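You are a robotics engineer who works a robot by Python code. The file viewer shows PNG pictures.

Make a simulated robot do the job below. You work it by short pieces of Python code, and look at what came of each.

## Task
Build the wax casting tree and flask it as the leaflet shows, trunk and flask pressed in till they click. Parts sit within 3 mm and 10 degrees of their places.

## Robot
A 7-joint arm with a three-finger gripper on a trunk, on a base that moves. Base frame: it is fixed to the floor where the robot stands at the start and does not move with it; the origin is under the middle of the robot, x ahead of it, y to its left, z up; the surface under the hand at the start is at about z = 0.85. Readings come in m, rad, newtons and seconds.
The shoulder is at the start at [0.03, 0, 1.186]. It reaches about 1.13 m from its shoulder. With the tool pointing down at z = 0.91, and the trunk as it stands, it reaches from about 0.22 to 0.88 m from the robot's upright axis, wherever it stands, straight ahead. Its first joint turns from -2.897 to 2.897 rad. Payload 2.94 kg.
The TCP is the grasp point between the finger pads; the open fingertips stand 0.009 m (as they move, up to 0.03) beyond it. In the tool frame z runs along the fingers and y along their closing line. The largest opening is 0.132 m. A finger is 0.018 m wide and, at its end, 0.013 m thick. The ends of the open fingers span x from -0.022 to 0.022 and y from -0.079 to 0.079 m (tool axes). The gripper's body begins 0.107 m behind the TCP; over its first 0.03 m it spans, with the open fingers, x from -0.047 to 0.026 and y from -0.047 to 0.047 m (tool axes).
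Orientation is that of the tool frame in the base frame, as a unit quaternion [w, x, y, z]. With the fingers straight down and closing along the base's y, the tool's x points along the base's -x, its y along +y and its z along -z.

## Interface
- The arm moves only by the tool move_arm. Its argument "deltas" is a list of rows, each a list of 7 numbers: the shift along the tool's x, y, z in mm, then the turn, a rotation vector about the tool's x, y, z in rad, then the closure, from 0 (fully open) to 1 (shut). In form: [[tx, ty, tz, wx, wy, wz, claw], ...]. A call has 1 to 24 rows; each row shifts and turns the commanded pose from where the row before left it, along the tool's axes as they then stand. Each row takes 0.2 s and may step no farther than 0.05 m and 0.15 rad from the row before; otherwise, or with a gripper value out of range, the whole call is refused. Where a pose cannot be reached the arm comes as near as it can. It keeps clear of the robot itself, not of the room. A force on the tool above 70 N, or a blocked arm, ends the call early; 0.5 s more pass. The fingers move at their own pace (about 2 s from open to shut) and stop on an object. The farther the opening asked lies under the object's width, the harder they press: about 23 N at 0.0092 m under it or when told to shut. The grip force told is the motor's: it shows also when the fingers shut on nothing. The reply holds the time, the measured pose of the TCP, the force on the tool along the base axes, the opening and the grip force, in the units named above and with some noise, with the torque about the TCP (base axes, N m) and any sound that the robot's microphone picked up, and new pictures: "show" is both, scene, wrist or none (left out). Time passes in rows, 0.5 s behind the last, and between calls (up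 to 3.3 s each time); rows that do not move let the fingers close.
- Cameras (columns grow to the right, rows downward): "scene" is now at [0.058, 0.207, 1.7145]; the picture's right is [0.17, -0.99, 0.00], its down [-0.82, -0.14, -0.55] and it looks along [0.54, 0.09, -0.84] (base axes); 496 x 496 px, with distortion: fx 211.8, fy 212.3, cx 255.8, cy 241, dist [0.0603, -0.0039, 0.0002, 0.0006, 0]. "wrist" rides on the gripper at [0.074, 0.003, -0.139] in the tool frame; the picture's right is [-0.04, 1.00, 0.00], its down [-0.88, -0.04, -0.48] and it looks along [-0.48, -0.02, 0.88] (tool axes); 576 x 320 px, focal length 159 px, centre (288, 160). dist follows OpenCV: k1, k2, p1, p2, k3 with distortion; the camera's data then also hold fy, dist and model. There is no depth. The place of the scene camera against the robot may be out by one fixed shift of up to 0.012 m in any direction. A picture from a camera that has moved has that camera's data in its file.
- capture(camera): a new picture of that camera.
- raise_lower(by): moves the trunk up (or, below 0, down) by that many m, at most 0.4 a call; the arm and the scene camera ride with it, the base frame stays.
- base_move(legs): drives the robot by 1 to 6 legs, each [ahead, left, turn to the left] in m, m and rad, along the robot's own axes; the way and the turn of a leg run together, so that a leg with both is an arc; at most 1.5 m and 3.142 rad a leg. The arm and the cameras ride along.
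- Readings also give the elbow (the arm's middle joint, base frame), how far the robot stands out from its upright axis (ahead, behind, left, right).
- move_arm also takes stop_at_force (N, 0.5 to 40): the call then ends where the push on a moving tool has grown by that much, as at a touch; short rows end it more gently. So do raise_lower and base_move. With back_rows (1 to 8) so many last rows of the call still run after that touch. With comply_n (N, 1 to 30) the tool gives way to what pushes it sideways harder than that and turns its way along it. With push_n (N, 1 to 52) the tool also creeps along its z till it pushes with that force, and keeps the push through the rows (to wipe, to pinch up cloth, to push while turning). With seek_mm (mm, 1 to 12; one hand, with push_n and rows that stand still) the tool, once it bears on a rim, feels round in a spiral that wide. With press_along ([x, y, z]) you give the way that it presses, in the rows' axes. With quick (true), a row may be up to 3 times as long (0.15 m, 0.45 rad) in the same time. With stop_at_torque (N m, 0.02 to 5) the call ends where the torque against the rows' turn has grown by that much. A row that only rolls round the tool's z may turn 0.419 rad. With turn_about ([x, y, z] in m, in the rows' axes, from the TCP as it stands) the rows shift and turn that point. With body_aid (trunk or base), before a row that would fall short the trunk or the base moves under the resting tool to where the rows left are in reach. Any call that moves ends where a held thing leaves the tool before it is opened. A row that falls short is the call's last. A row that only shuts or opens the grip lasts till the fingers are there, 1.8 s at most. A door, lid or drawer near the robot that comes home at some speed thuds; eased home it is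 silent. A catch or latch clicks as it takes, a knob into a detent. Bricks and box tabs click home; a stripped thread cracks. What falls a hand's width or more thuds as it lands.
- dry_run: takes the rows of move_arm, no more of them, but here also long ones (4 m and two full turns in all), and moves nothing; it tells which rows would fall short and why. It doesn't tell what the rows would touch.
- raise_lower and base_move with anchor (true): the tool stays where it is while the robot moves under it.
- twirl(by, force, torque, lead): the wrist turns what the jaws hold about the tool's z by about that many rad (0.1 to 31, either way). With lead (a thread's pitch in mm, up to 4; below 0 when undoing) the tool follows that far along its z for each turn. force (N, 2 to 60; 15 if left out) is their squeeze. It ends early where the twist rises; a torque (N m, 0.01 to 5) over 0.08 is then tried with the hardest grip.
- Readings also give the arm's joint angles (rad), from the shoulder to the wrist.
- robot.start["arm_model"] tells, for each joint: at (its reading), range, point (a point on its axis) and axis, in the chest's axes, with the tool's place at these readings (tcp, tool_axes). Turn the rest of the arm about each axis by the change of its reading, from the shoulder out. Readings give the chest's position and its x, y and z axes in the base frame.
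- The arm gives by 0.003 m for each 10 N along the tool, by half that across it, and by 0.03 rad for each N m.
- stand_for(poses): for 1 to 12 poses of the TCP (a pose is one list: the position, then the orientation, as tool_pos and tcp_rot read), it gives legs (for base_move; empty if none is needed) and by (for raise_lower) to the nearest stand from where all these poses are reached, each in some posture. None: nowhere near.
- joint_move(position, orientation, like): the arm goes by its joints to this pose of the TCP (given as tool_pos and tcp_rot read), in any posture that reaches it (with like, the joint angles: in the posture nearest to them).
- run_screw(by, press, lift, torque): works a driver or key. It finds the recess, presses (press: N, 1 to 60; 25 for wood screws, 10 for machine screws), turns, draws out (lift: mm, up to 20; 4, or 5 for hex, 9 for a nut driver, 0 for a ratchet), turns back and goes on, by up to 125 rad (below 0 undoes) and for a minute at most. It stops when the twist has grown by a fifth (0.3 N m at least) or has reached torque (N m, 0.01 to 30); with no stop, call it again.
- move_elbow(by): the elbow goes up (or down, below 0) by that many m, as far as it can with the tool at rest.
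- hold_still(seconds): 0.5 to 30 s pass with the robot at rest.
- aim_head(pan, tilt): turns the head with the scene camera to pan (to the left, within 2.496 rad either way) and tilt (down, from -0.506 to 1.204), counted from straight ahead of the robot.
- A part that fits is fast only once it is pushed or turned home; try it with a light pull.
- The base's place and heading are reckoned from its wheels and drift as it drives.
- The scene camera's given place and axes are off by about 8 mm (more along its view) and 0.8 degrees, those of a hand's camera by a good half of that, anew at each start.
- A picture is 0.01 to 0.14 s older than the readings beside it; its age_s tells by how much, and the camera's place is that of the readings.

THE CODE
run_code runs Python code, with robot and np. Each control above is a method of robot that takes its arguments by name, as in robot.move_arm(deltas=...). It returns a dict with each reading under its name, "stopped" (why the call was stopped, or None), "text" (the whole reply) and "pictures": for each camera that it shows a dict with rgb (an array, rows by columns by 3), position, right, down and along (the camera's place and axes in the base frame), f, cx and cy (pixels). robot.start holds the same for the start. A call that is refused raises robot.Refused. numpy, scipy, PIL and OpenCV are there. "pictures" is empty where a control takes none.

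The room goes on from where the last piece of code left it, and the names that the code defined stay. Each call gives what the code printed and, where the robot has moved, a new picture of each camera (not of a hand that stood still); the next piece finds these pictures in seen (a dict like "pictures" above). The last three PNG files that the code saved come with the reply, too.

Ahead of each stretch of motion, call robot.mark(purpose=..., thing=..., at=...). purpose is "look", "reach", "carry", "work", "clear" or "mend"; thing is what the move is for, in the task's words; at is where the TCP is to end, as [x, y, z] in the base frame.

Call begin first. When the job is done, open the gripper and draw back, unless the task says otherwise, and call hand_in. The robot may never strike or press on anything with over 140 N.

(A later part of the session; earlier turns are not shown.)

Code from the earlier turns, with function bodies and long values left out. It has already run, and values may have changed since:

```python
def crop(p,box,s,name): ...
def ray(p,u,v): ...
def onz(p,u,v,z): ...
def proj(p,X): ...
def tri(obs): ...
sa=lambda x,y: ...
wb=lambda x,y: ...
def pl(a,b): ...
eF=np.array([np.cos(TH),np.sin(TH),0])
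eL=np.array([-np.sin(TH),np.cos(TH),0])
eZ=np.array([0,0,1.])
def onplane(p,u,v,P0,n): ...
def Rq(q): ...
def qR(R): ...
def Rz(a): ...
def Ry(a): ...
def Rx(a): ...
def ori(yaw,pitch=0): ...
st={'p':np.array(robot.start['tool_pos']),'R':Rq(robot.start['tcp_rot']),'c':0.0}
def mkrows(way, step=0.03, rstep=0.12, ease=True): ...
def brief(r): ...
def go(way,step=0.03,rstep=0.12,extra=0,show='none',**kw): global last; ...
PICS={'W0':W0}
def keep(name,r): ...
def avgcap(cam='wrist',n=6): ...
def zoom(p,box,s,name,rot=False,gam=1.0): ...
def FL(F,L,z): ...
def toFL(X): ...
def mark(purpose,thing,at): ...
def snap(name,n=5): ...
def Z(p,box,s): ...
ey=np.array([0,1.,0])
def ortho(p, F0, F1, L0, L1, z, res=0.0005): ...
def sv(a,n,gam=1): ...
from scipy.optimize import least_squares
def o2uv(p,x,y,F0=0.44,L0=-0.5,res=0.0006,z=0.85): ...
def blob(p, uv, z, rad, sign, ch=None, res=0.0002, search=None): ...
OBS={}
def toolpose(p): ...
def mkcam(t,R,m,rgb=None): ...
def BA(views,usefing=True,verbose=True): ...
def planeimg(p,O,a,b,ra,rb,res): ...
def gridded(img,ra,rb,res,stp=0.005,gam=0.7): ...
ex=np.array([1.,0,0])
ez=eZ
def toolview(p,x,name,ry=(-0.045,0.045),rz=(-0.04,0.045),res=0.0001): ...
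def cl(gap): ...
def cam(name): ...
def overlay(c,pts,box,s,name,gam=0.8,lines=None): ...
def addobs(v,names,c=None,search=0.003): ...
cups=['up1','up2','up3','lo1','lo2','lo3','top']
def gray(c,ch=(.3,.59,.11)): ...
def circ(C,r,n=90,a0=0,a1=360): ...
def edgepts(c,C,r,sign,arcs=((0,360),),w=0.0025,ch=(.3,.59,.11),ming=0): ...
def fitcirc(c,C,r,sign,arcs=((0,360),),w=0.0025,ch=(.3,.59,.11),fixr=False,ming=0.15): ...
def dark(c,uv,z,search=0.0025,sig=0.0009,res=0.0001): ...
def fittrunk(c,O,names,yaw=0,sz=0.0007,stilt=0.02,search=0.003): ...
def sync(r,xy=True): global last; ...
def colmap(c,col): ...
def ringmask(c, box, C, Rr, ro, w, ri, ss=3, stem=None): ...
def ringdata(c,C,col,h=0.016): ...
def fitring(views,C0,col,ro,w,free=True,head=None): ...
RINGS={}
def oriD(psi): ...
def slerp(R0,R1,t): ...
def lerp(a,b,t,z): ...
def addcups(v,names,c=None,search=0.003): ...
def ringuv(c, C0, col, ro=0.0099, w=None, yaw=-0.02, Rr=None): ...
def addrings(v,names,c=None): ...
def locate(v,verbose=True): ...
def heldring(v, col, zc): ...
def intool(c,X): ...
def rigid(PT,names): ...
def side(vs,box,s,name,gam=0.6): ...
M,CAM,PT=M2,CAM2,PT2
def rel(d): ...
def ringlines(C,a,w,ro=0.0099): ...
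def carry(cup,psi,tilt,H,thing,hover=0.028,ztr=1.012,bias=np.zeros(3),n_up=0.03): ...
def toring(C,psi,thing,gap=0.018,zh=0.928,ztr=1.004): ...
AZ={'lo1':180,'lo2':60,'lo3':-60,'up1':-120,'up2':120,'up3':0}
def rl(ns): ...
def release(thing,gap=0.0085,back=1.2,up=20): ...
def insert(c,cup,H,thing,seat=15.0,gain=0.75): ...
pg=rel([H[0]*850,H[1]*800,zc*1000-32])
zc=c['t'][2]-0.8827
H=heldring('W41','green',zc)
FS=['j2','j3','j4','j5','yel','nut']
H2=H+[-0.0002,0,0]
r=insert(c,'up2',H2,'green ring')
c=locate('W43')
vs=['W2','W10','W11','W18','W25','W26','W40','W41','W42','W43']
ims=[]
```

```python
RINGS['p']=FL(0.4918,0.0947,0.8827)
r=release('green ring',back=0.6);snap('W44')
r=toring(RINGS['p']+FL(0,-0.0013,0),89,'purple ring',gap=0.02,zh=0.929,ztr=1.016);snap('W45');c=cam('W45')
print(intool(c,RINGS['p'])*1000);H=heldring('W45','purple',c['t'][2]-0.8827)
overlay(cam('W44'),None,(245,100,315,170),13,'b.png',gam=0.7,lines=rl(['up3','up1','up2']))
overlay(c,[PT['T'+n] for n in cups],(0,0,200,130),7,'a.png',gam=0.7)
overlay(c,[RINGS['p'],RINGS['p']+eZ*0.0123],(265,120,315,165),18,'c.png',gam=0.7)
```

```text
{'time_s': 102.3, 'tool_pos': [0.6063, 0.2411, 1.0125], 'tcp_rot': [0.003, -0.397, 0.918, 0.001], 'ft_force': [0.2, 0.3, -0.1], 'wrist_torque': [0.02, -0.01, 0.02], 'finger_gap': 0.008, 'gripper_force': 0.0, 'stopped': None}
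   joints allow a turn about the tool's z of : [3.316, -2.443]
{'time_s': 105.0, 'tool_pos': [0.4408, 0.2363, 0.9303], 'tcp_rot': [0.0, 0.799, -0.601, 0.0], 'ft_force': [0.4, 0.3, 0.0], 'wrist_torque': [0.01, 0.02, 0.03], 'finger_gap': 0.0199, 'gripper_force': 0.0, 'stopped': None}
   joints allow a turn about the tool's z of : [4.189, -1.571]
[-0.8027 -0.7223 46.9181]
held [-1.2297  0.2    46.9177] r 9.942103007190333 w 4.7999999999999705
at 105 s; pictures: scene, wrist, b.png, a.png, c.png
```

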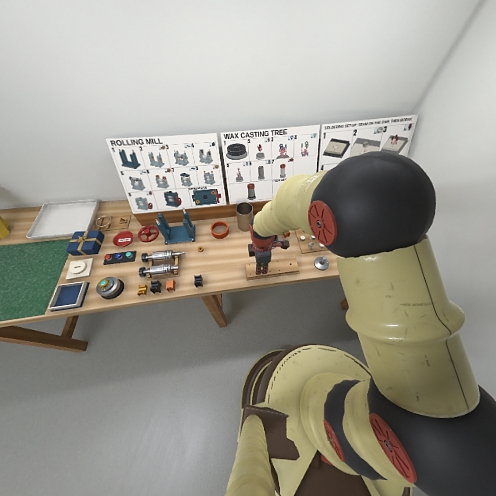

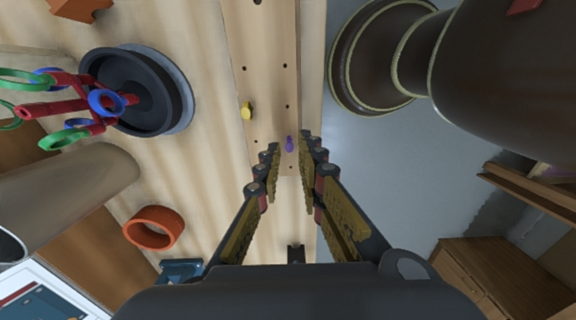

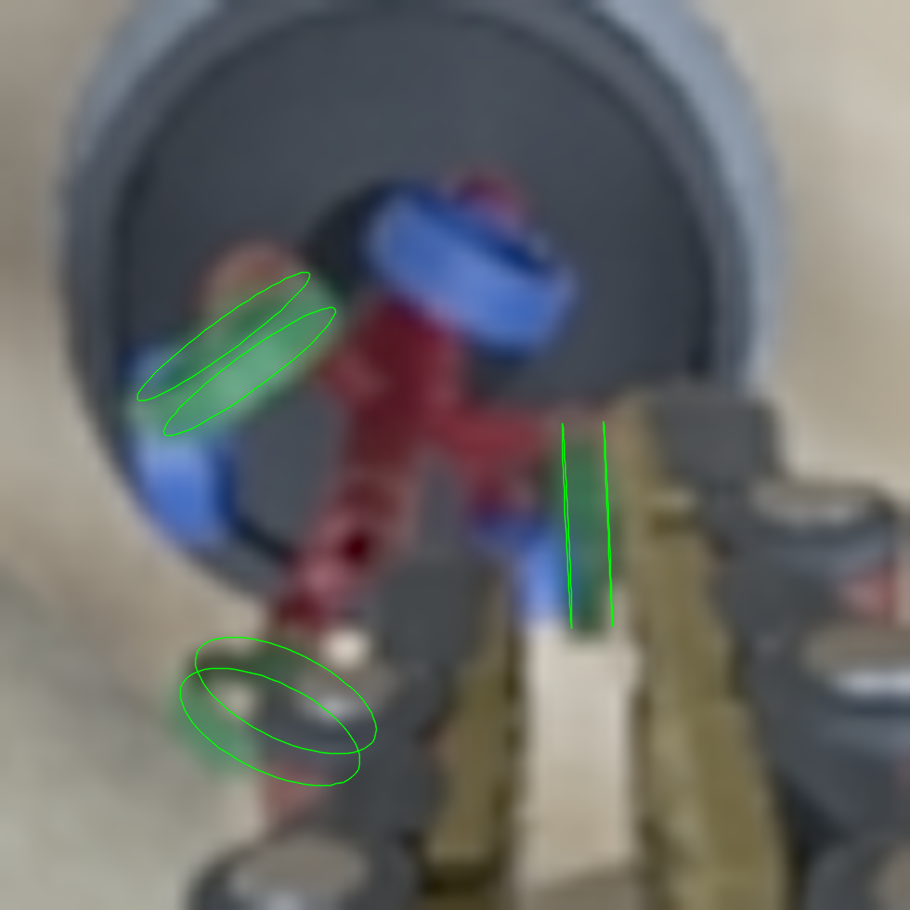

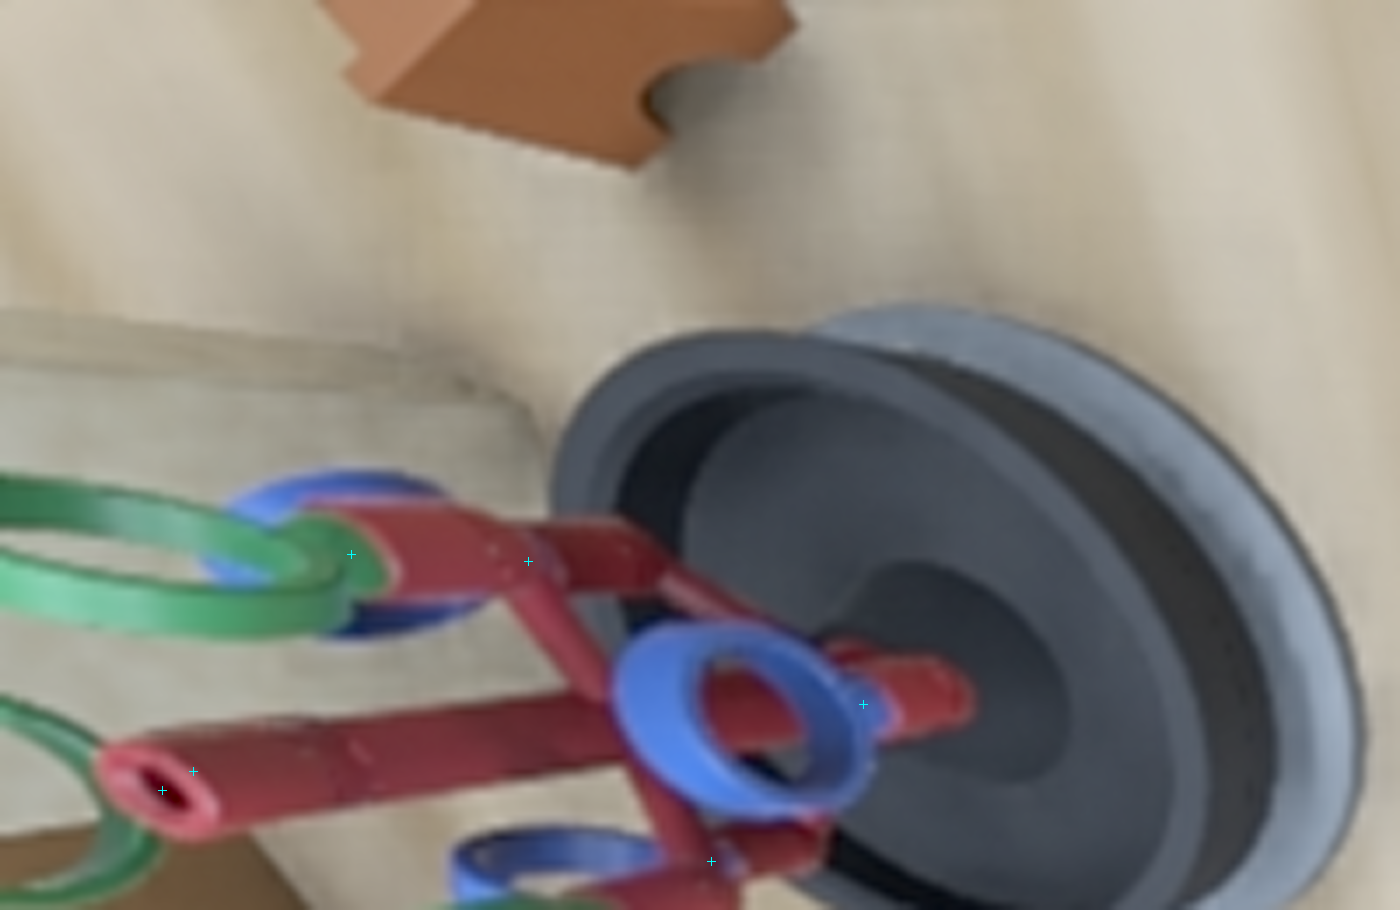

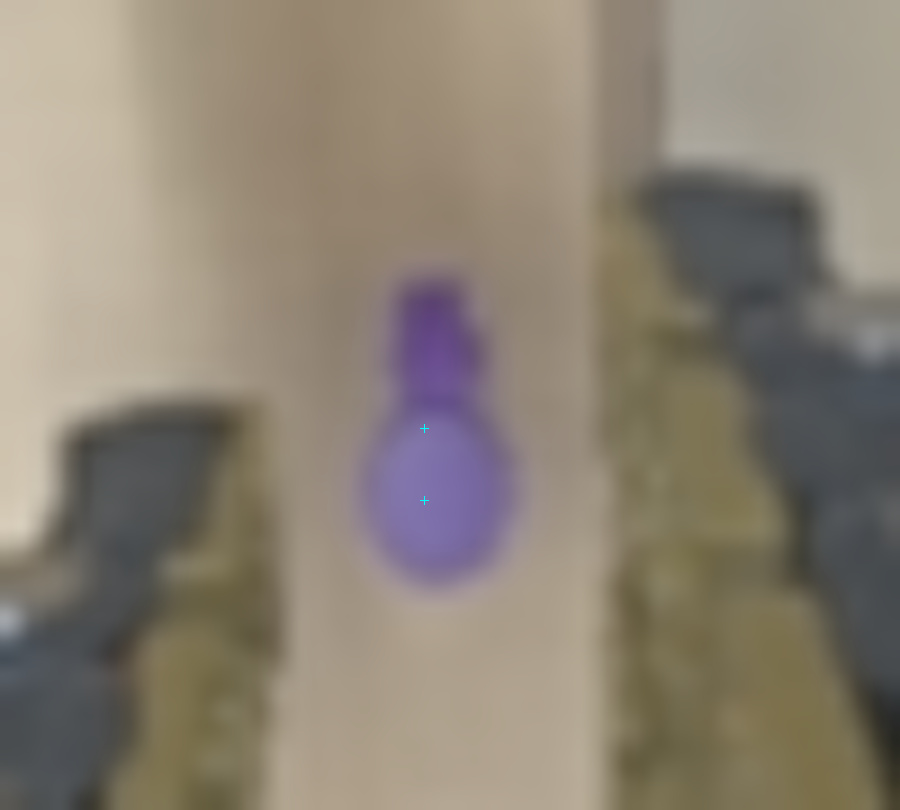

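```python
CT=mkcam(np.zeros(3),np.eye(3),M)
hd=onplane(*Z(CT,(265,120),18)(437,491),ez*0.0346,ez);print(hd*1000)
pg=rel([hd[0]*800,hd[1]*800-0.35,16.0]);mark('reach','purple ring',pg)
r=go([(pg,None,None),(None,None,cl(0.0018))],step=0.006,extra=1);snap('W46')
addobs('W46',['yel']);addcups('W46',['top'],search=0.003);c=locate('W46');zc=c['t'][2]-0.8827;print(intool(c,RINGS['p'])*1000)
heldring('W46','purple',zc)
side(['W45','W46'],(272,122,306,166),20,'a.png')
```

```text
[-0.1814  0.0655 34.6   ]
{'time_s': 107.1, 'tool_pos': [0.4414, 0.2368, 0.9134], 'tcp_rot': [0.001, 0.799, -0.601, -0.001], 'ft_force': [-0.2, 0.5, 0.0], 'wrist_torque': [0.01, -0.02, 0.03], 'finger_gap': 0.0083, 'gripper_force': 22.9, 'stopped': None}
   mean force : [-0.05, 0.15, 0.55]
   joints allow a turn about the tool's z of : [4.189, -1.571]
W46 corr [-0.0174 -1.5641  1.582   0.6796 -0.1948 -3.0707] {'yel': 0.32, 'Ttop': 0.18}
[-2.1715  0.1001 31.9536]
held [-1.9367  0.65   31.9592] r 9.931285703856332 w 5.299999999999968
at 107 s; pictures: scene, wrist, a.png
```

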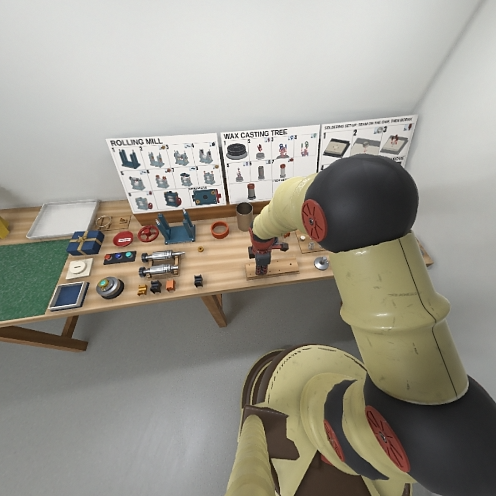

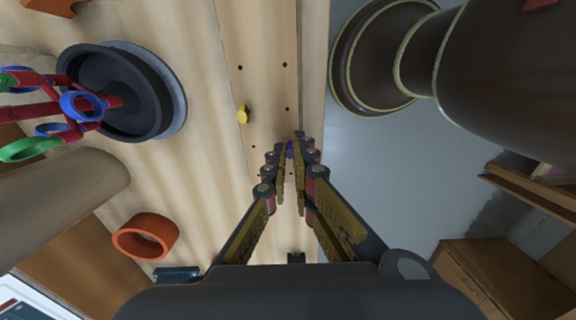

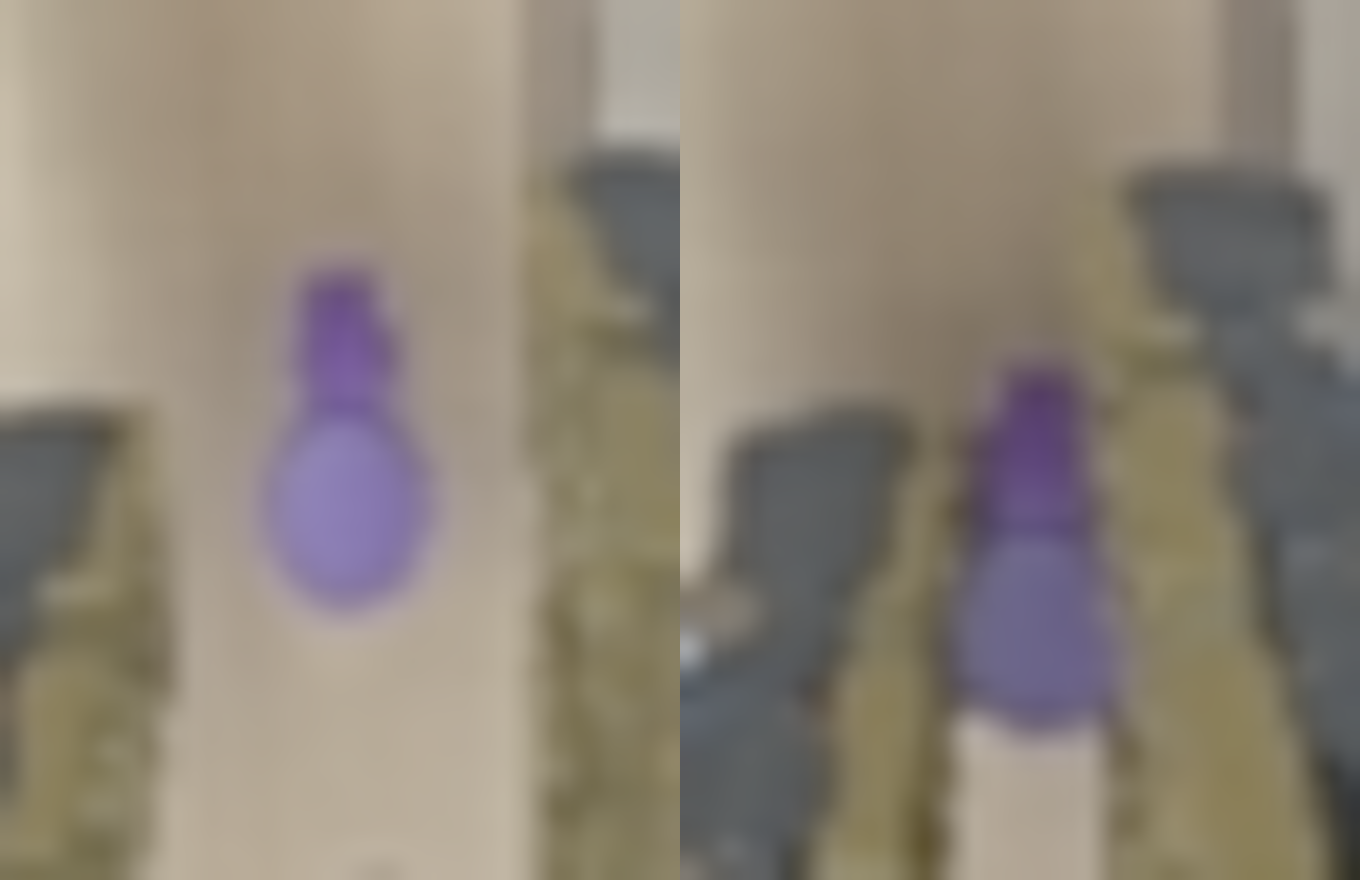

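```python
zc=0.031
def heldp(v,zc):
    c=mkcam(np.zeros(3),np.eye(3),M,PICS[v]['rgb'])
    ra=(-0.012,0.012);rb=(-0.018,0.014)
    a=gridded(planeimg(c,ez*zc,ey,-ex,ra,rb,0.00004),ra,rb,0.00004,0.002);b=gridded(planeimg(c,ez*(zc-0.0123),ey,-ex,ra,rb,0.00004),ra,rb,0.00004,0.002)
    return np.concatenate([a,b],1)
hd=onplane(*Z(CT,(272,122),20)(357,630),ez*(zc-0.0123),ez);print(hd*1000)
H=np.array([hd[0],hd[1],zc])
r=carry('top',90,0,H,'purple ring',hover=0.029,ztr=1.04);snap('W47');c=cam('W47')
overlay(c,[PT['Ttop']],(235,90,345,190),9,'a.png',gam=0.7,lines=rl(['up3','up1','lo3','lo1']))
print(intool(c,PT['Ttop'])*1000)
sv(heldp('W46',zc),'b.png');sv(heldp('W47',zc),'c.png')
```

```text
[-0.6308  0.5251 18.7   ]
{'time_s': 110.4, 'tool_pos': [0.6207, 0.2264, 1.0213], 'tcp_rot': [0.0, 0.804, -0.595, 0.0], 'ft_force': [0.6, 0.8, 0.2], 'wrist_torque': [0.0, -0.01, 0.02], 'finger_gap': 0.0083, 'gripper_force': 23.1, 'stopped': None}
   joints allow a turn about the tool's z of : [4.363, -1.396]
[-0.9928  0.1963 60.4612]
at 110 s; pictures: scene, wrist, a.png, b.png, c.png
```

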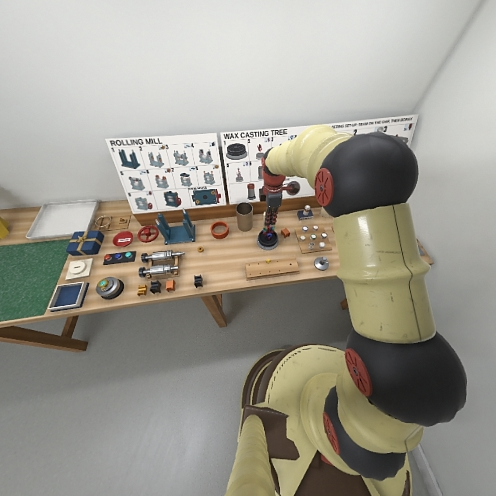

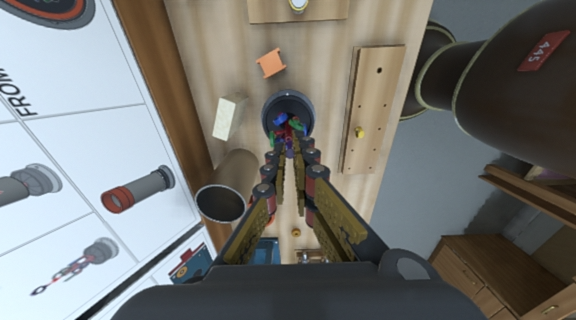

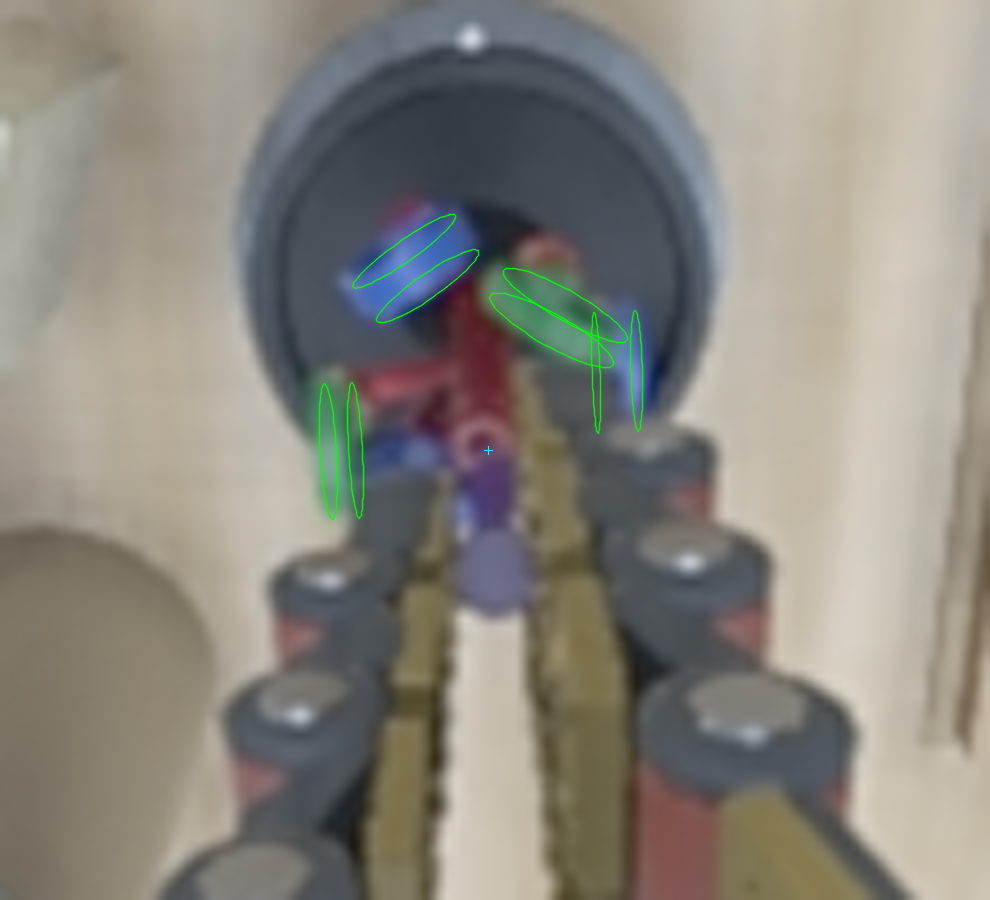

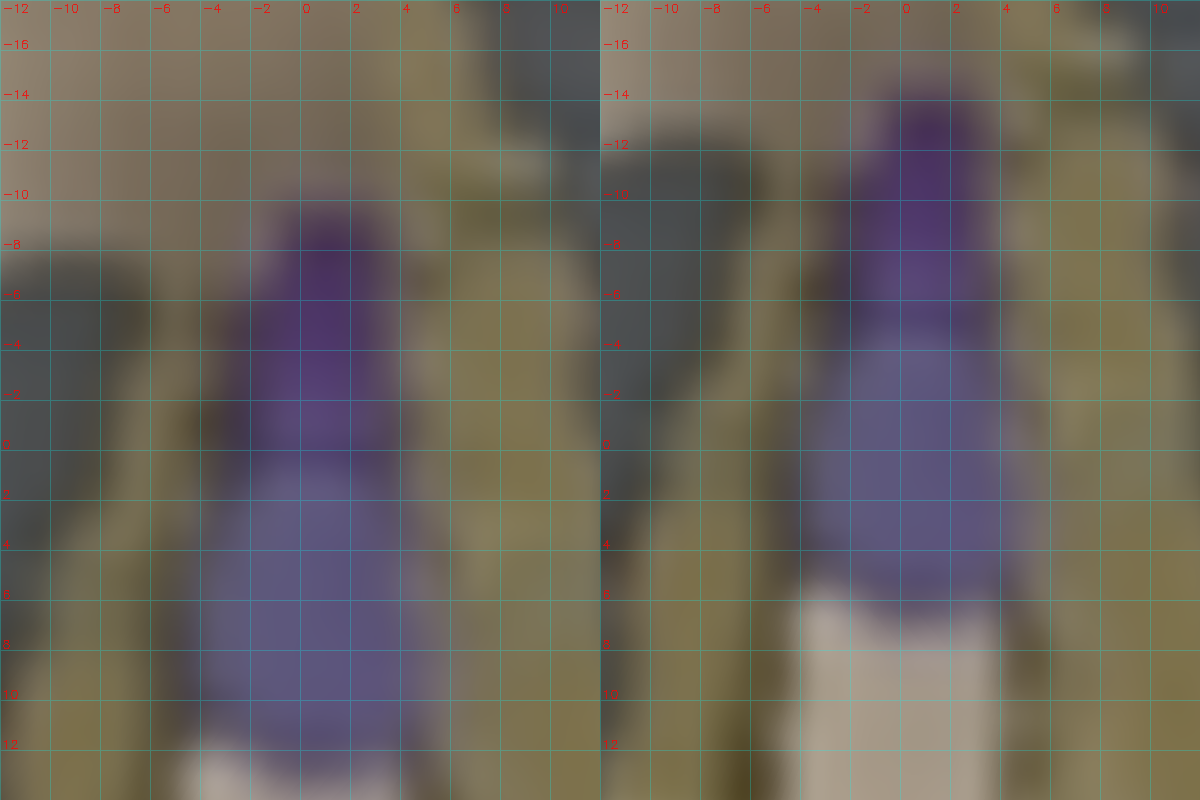

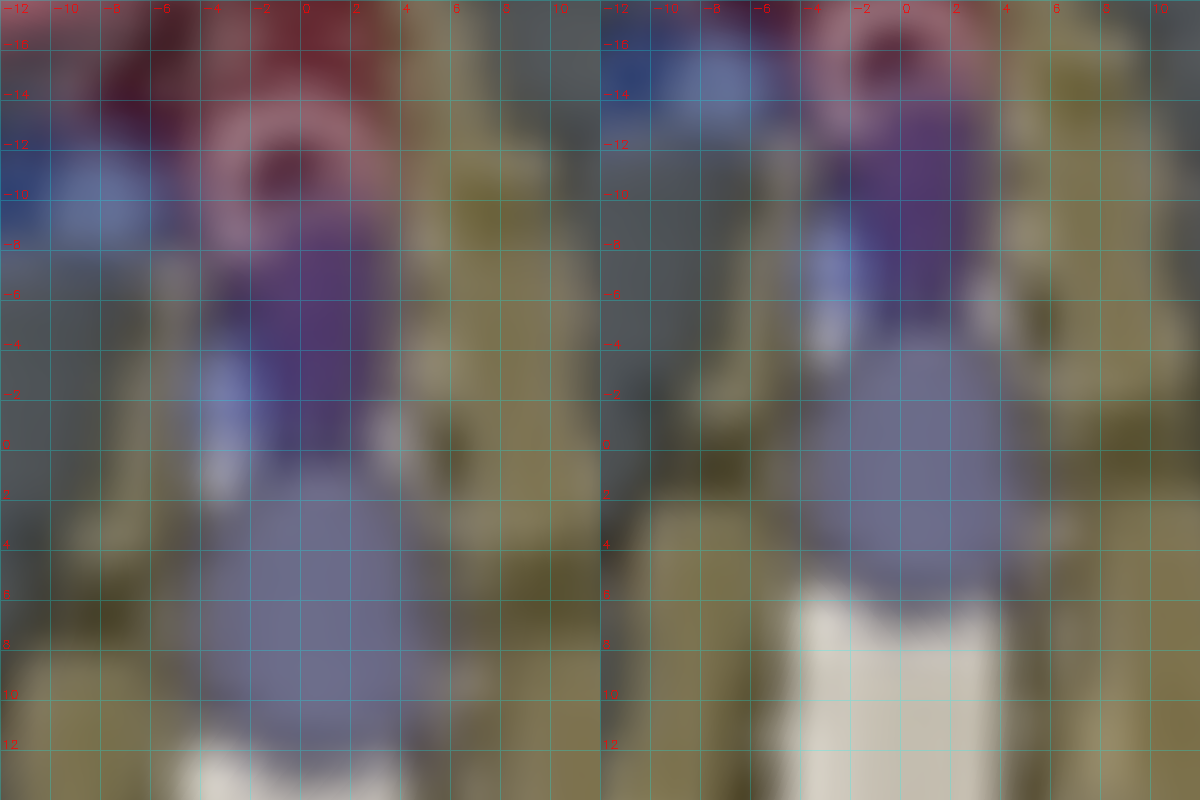

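```python
OBS['Ttop']['W47']=proj(CT,np.array([0.0107,-0.00025,0.031]))[0]
addobs('W47',['yel','rhole','nut']);c=locate('W47');print(intool(c,PT['Ttop'])*1000)
H2=np.array([-0.0008,0.0,0.031]);d=(intool(c,PT['Ttop'])-H2)*1000;print(d)
p1=rel([.75*d[0],.75*d[1],2.8]);p3=rel([.75*d[0],.75*d[1],d[2]-14.4]);Rp=st['R']@Rz(np.radians(-1.5))
mark('carry','purple ring',p3)
r=go([(p1,Rp,None),(p3,None,None)],step=0.003,extra=2,stop_at_force=6);snap('W48')
addobs('W48',['yel','rhole','nut']);c=locate('W48');print(intool(c,PT['Ttop'])*1000)
side(['W47','W48'],(262,112,315,172),12,'a.png');sv(heldp('W48',zc),'c.png')
```

```text
W47 corr [-0.869   0.3181  0.1775 -0.4768  0.4125 -0.9002] {'nut': 0.27, 'yel': 0.53, 'rhole': 0.12, 'Ttop': 0.06}
[-0.4554 -0.5735 60.639 ]
[ 0.3446 -0.5735 29.639 ]
{'time_s': 112.6, 'tool_pos': [0.6207, 0.2243, 1.0052], 'tcp_rot': [-0.002, 0.812, -0.584, 0.002], 'ft_force': [0.8, -0.3, 1.6], 'wrist_torque': [-0.02, -0.05, -0.03], 'finger_gap': 0.0083, 'gripper_force': 23.4, 'stopped': None}
   mean force : [0.3, -0.21, 0.83]
   joints allow a turn about the tool's z of : [4.538, -1.396]
W48 corr [-0.8287  0.4534  0.3921  0.4428  0.47   -1.2845] {'nut': 0.26, 'yel': 0.45, 'rhole': 0.2}
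[-0.9456 -0.1836 45.2616]
at 113 s; pictures: scene, wrist, a.png, c.png
```

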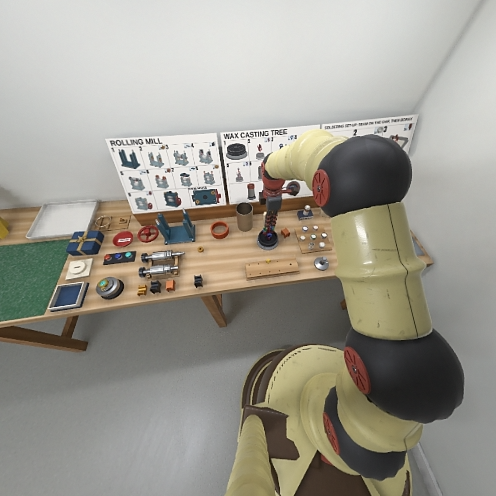

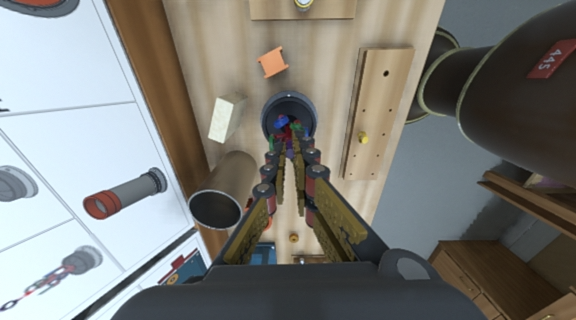

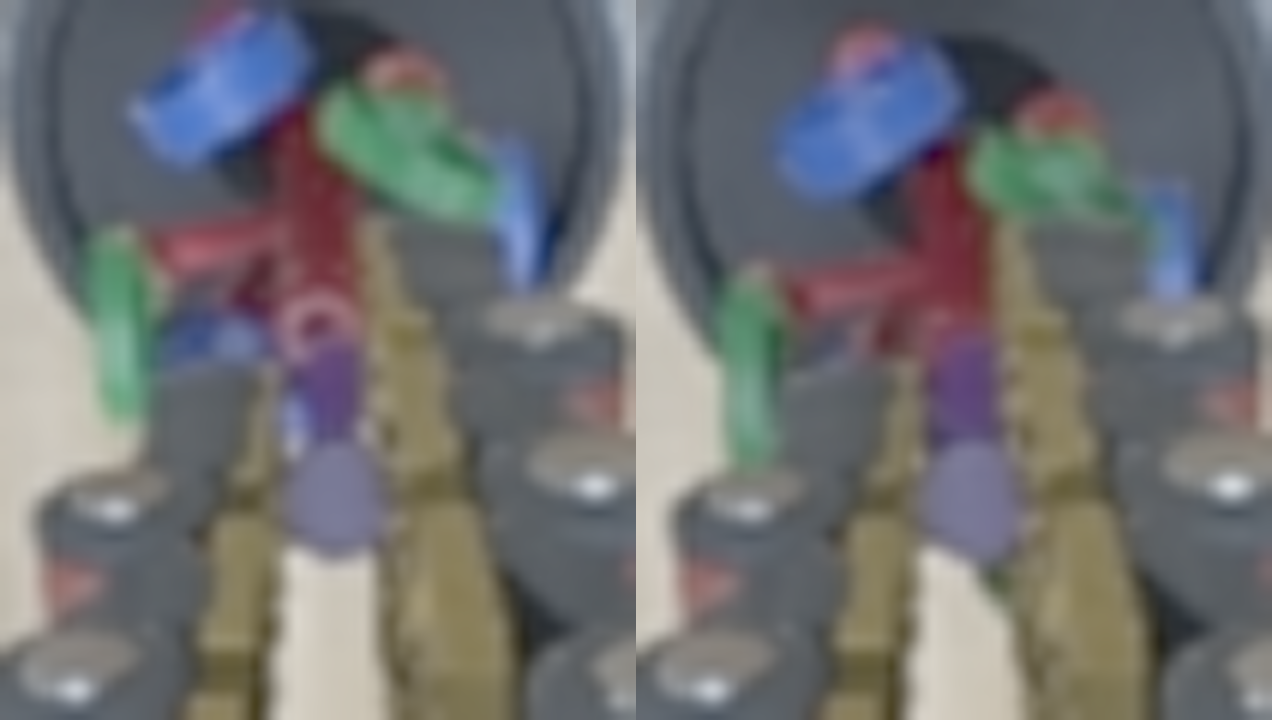

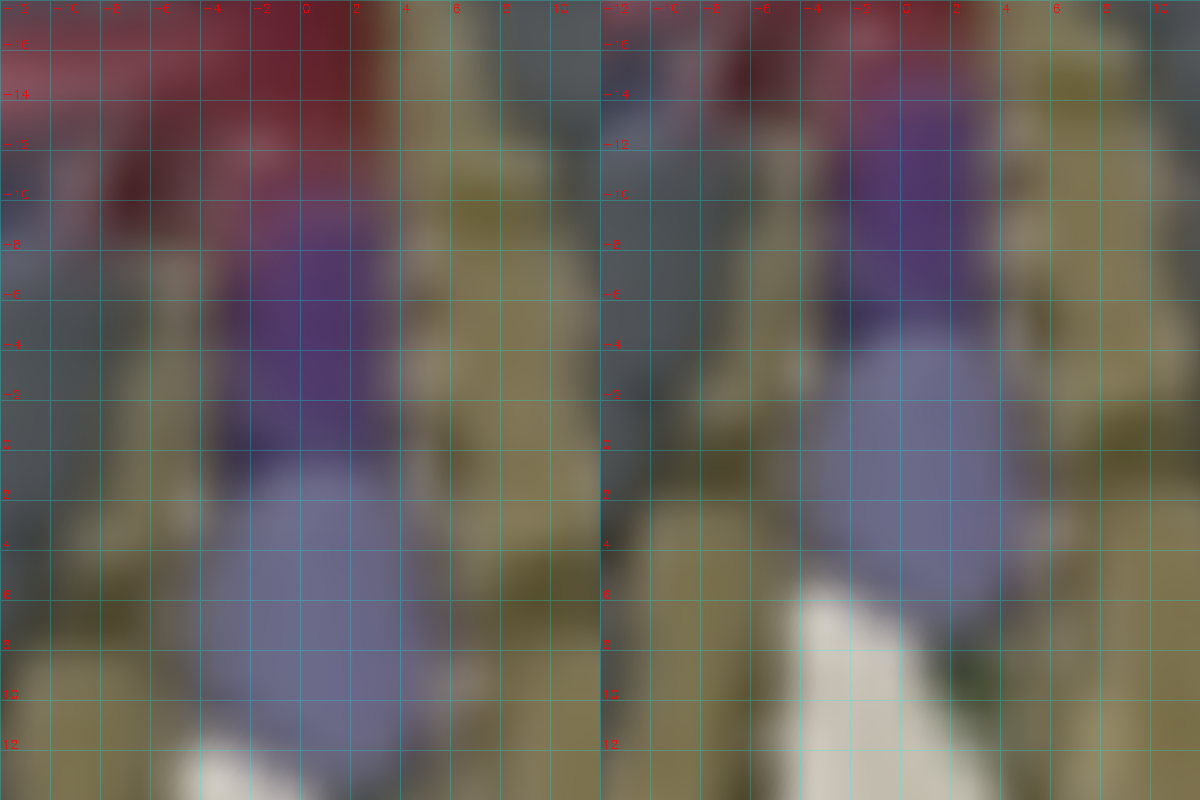

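```python
X,e=tri([(CAM['W7'],423,190),(CAM['W27'],194,221),(CAM['W37'],131,110),(CAM['W47'],221,202),(CAM['W2'],352,242)]);print(toFL(X),e)
ims=[];zt=X[2];f=toFL(X)
for v in ['W2','W4','W8','W27','W37','W47']:
    ra=(f[1]-0.05,f[1]+0.05);rb=(f[0]-0.05,f[0]+0.05)
    ims.append(gridded(ortho(CAM[v],*rb,*ra,zt,0.00022),ra,rb,0.00022,0.01,gam=.8)[:454,:454])
sv(np.concatenate([np.concatenate(ims[:3],1),np.concatenate(ims[3:],1)]),'a.png')
XF=X
X,e=tri([(CAM['W3'],422,219),(CAM['W7'],469,92),(CAM['W25'],136,213),(CAM['W4'],538,156)]);print(toFL(X),e)
ims=[];zt=X[2];f=toFL(X)
for v in ['W3','W4','W8','W20','W25','W45']:
    ra=(f[1]-0.05,f[1]+0.05);rb=(f[0]-0.05,f[0]+0.05)
    ims.append(gridded(ortho(CAM.get(v) or cam(v),*rb,*ra,zt,0.00022),ra,rb,0.00022,0.01,gam=.8)[:454,:454])
sv(np.concatenate([np.concatenate(ims[:3],1),np.concatenate(ims[3:],1)]),'b.png')
XC=X
```

```text
[0.772  0.129  0.9679] [1.9, 1.7, 1.9, 2.3, 1.5]
[0.7388 0.2492 0.883 ] [2.2, 4.9, 6.1, 0.5]
at 113 s; pictures: a.png, b.png
```

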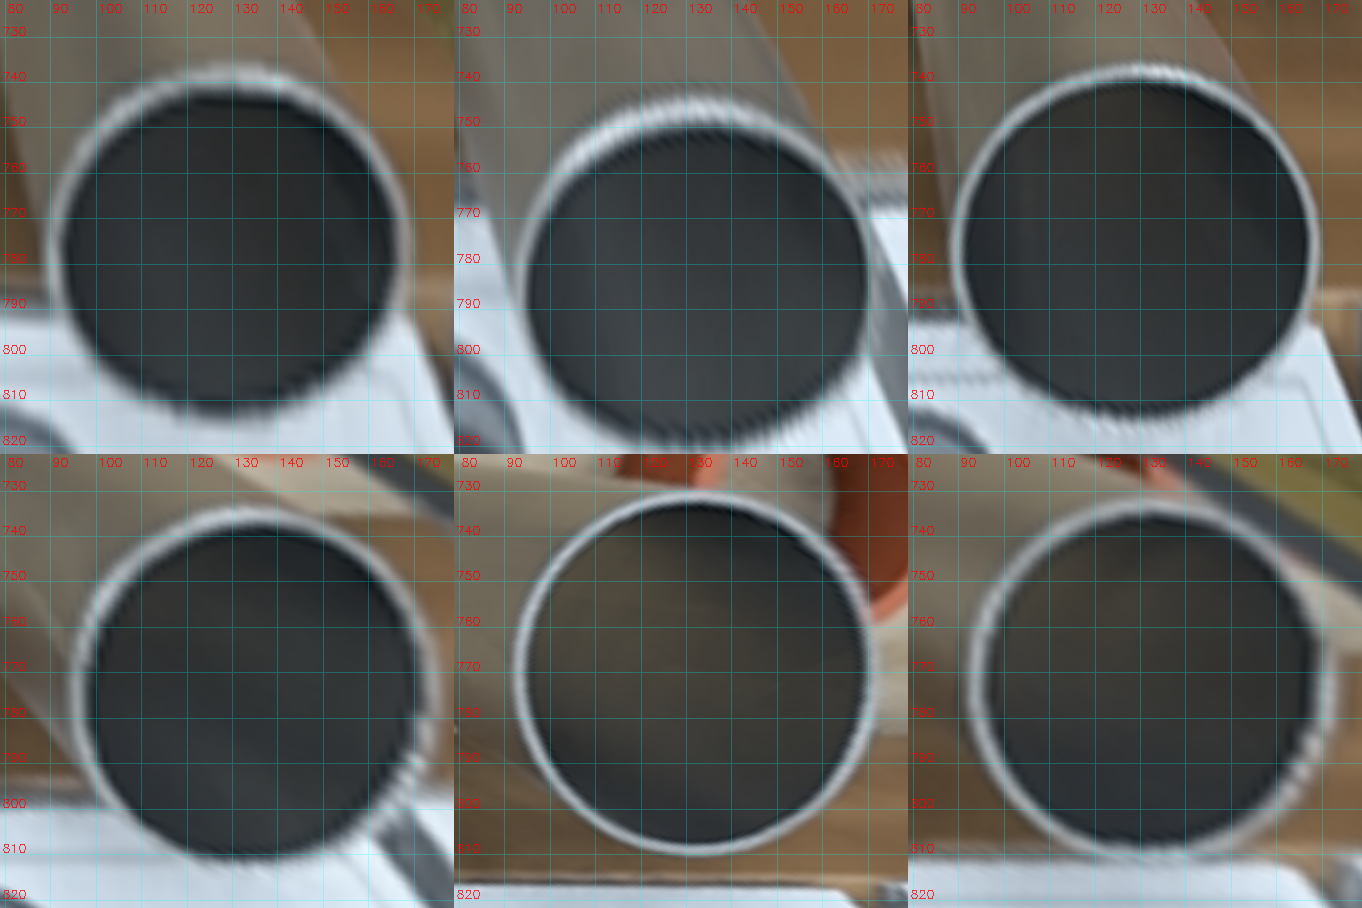

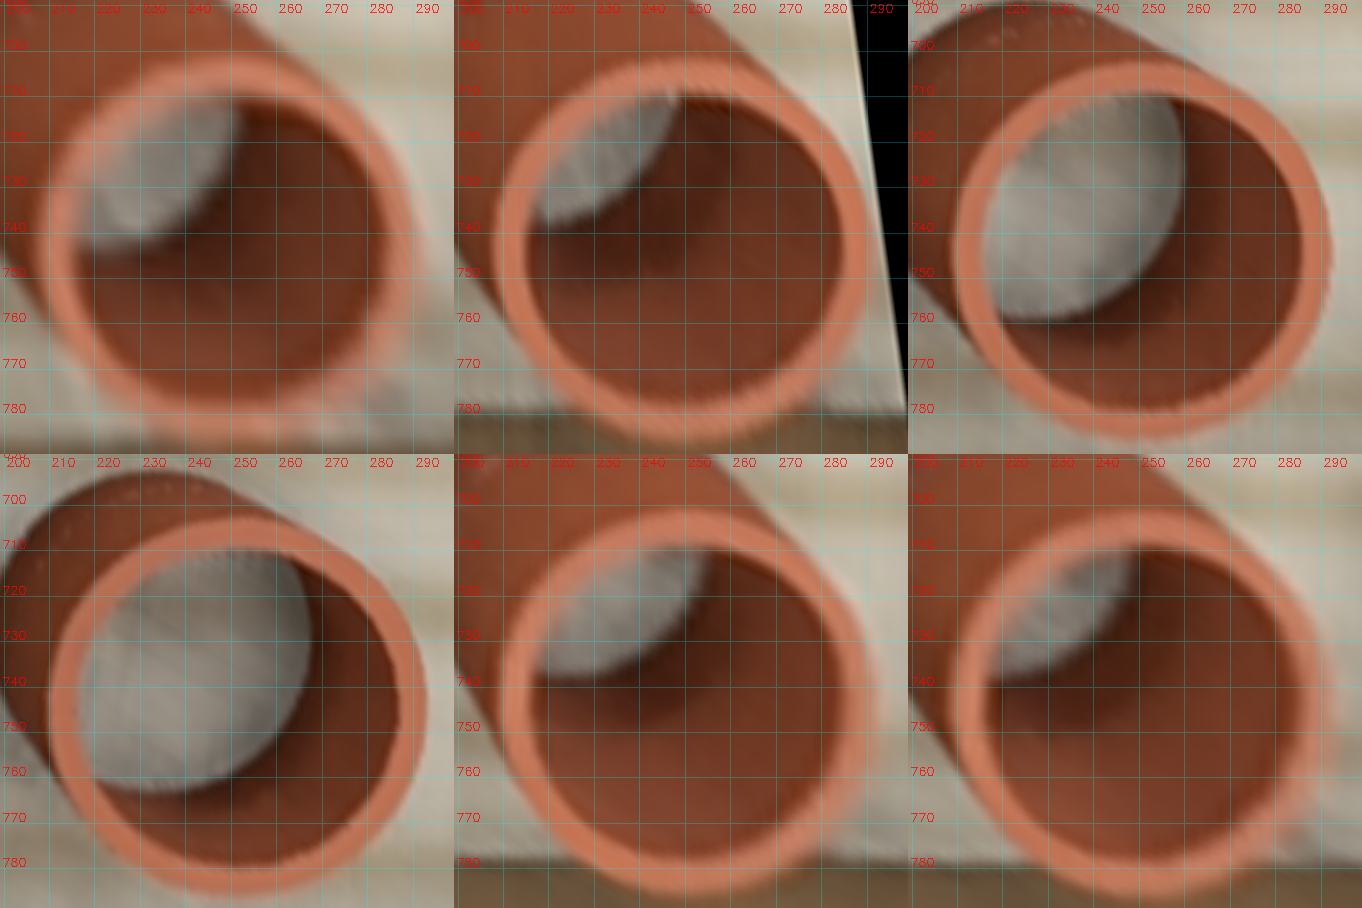

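```python
def multicirc(views,C,r,sign,arcf=None,ch=(.3,.59,.11),w0=0.004,verbose=True):
    C=np.array(C,float)
    for it in range(4):
        data=[]
        for v in views:
            c=CAM.get(v) or cam(v);d=toFL(C-c['position']);az=np.degrees(np.arctan2(d[1],d[0]))
            P=edgepts(c,C,r,sign,((0,360),) if arcf is None else [(az+a,az+b) for a,b in arcf],w0 if it<2 else 0.002,ch,0.08)
            if len(P): data.append((v,c['position'],P-c['position']))
        def f(x): return np.concatenate([(np.hypot(*(o[:2]+D[:,:2]*((x[2]-o[2])/D[:,2])[:,None]-x[:2]).T)-x[3])*1000 for v,o,D in data])
        so=least_squares(f,np.r_[C,r],loss='cauchy',f_scale=0.5,x_scale=0.001);C=so.x[:3];r=so.x[3]
    if verbose: print(toFL(C),round(r*1000,2),'med',np.median(np.abs(so.fun)).round(2),len(so.fun))
    return C,r
XF,rF=multicirc(['W2','W4','W6','W7','W8','W9','W20','W24','W27','W29','W37','W38','W47'],FL(0.768,0.128,0.972),0.0365,1)
XC,rC=multicirc(['W3','W4','W6','W8','W9','W20','W24','W25','W40','W35'],FL(0.744,0.25,0.883),0.035,1)
multicirc(['W3','W4','W6','W8','W9','W20','W24','W25','W40','W35'],XC,0.0415,0)
BV=['W2','W6','W9','W10','W11','W18','W19','W30','W31','W35','W36','W46']
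XB,rB=multicirc(BV,FL(0.66,0.0308,0.878),0.039,1,arcf=[(-70,70)],w0=0.003)
multicirc(BV,FL(0.66,0.0308,0.868),0.039,-1,arcf=[(-60,60)],w0=0.003)
BV2=BV+['W12','W20','W27','W32','W37','W42','W47']
XB2,rB2=multicirc(BV2,FL(0.66,0.0308,0.878),0.0445,-1,arcf=[(120,240)],w0=0.002)
multicirc(['W2','W4','W6','W8','W20','W25','W40','W18','W37','W35'],FL(0.768,0.128,0.851),0.038,1,arcf=[(110,250)])
multicirc(['W3','W4','W6','W8','W9','W20','W24','W25','W40','W35'],FL(0.744,0.25,0.851),0.0415,1,arcf=[(110,250)])
```

```text
[0.7672 0.1255 0.975 ] 35.84 med 0.3 1560
[0.7455 0.2519 0.8817] 35.05 med 0.48 1155
[0.7453 0.2517 0.8817] 41.98 med 0.4 1191
[0.6598 0.0307 0.8833] 38.32 med 0.41 493
[0.6601 0.0307 0.8731] 38.69 med 0.28 395
[0.6599 0.0307 0.883 ] 43.98 med 0.34 698
[0.767  0.1252 0.8491] 38.17 med 0.3 470
[0.7454 0.2518 0.8486] 41.67 med 0.2 470
at 113 s; pictures: none, as the robot has not moved
```

```python
r=release('purple ring',gap=0.015,back=0.2,up=22);snap('W49')
p0=st['p'].copy();R0=st['R'].copy();R1=oriD(30);p1=XF.copy();p1[2]=1.012
mark('reach','flask',[p1[0],p1[1],0.971])
r=go([(lerp(p0,p1,0.12,1.034),slerp(R0,R1,0.12),cl(0.1)),(lerp(p0,p1,0.9,1.026),slerp(R0,R1,0.92),None),(p1+eZ*0.004,R1,None),(p1,R1,None)],rstep=0.12,extra=1);snap('W50');c=cam('W50')
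C,rr,e,n=fitcirc(c,XF,rF,1);print(toFL(C),rr,e,n,intool(c,C)*1000)
def rl(ns):
    return sum([ringlines(PT['T'+n]+eZ*0.0145,np.radians(AZ.get(n,0)),0.0067 if n[0]=='l' else 0.0044) for n in ns],[])
overlay(cam('W49'),None,(255,100,325,170),13,'b.png',gam=0.7,lines=rl(['up3','up1','top']))
overlay(c,None,(150,0,290,120),8,'a.png',gam=0.7,lines=rl(['up3','up1','up2','top','lo1','lo2']))
```

```text
{'time_s': 114.3, 'tool_pos': [0.6211, 0.225, 1.0281], 'tcp_rot': [-0.005, 0.812, -0.584, -0.001], 'ft_force': [-0.1, -0.4, 0.0], 'wrist_torque': [0.01, 0.01, 0.0], 'finger_gap': 0.0147, 'gripper_force': 0.0, 'stopped': None}
   joints allow a turn about the tool's z of : [4.538, -1.396]
{'time_s': 117.3, 'tool_pos': [0.6935, 0.3475, 1.0127], 'tcp_rot': [0.002, -0.401, 0.916, 0.003], 'ft_force': [-0.1, 0.2, -0.6], 'wrist_torque': [0.03, 0.02, 0.0], 'finger_gap': 0.0996, 'gripper_force': 0.1, 'stopped': None}
   joints allow a turn about the tool's z of : [3.316, -2.618]
[0.7676 0.1253 0.975 ] 0.03636481268141065 0.09770557597434115 120 [-1.9805  0.0387 38.1301]
at 117 s; pictures: scene, wrist, b.png, a.png
```

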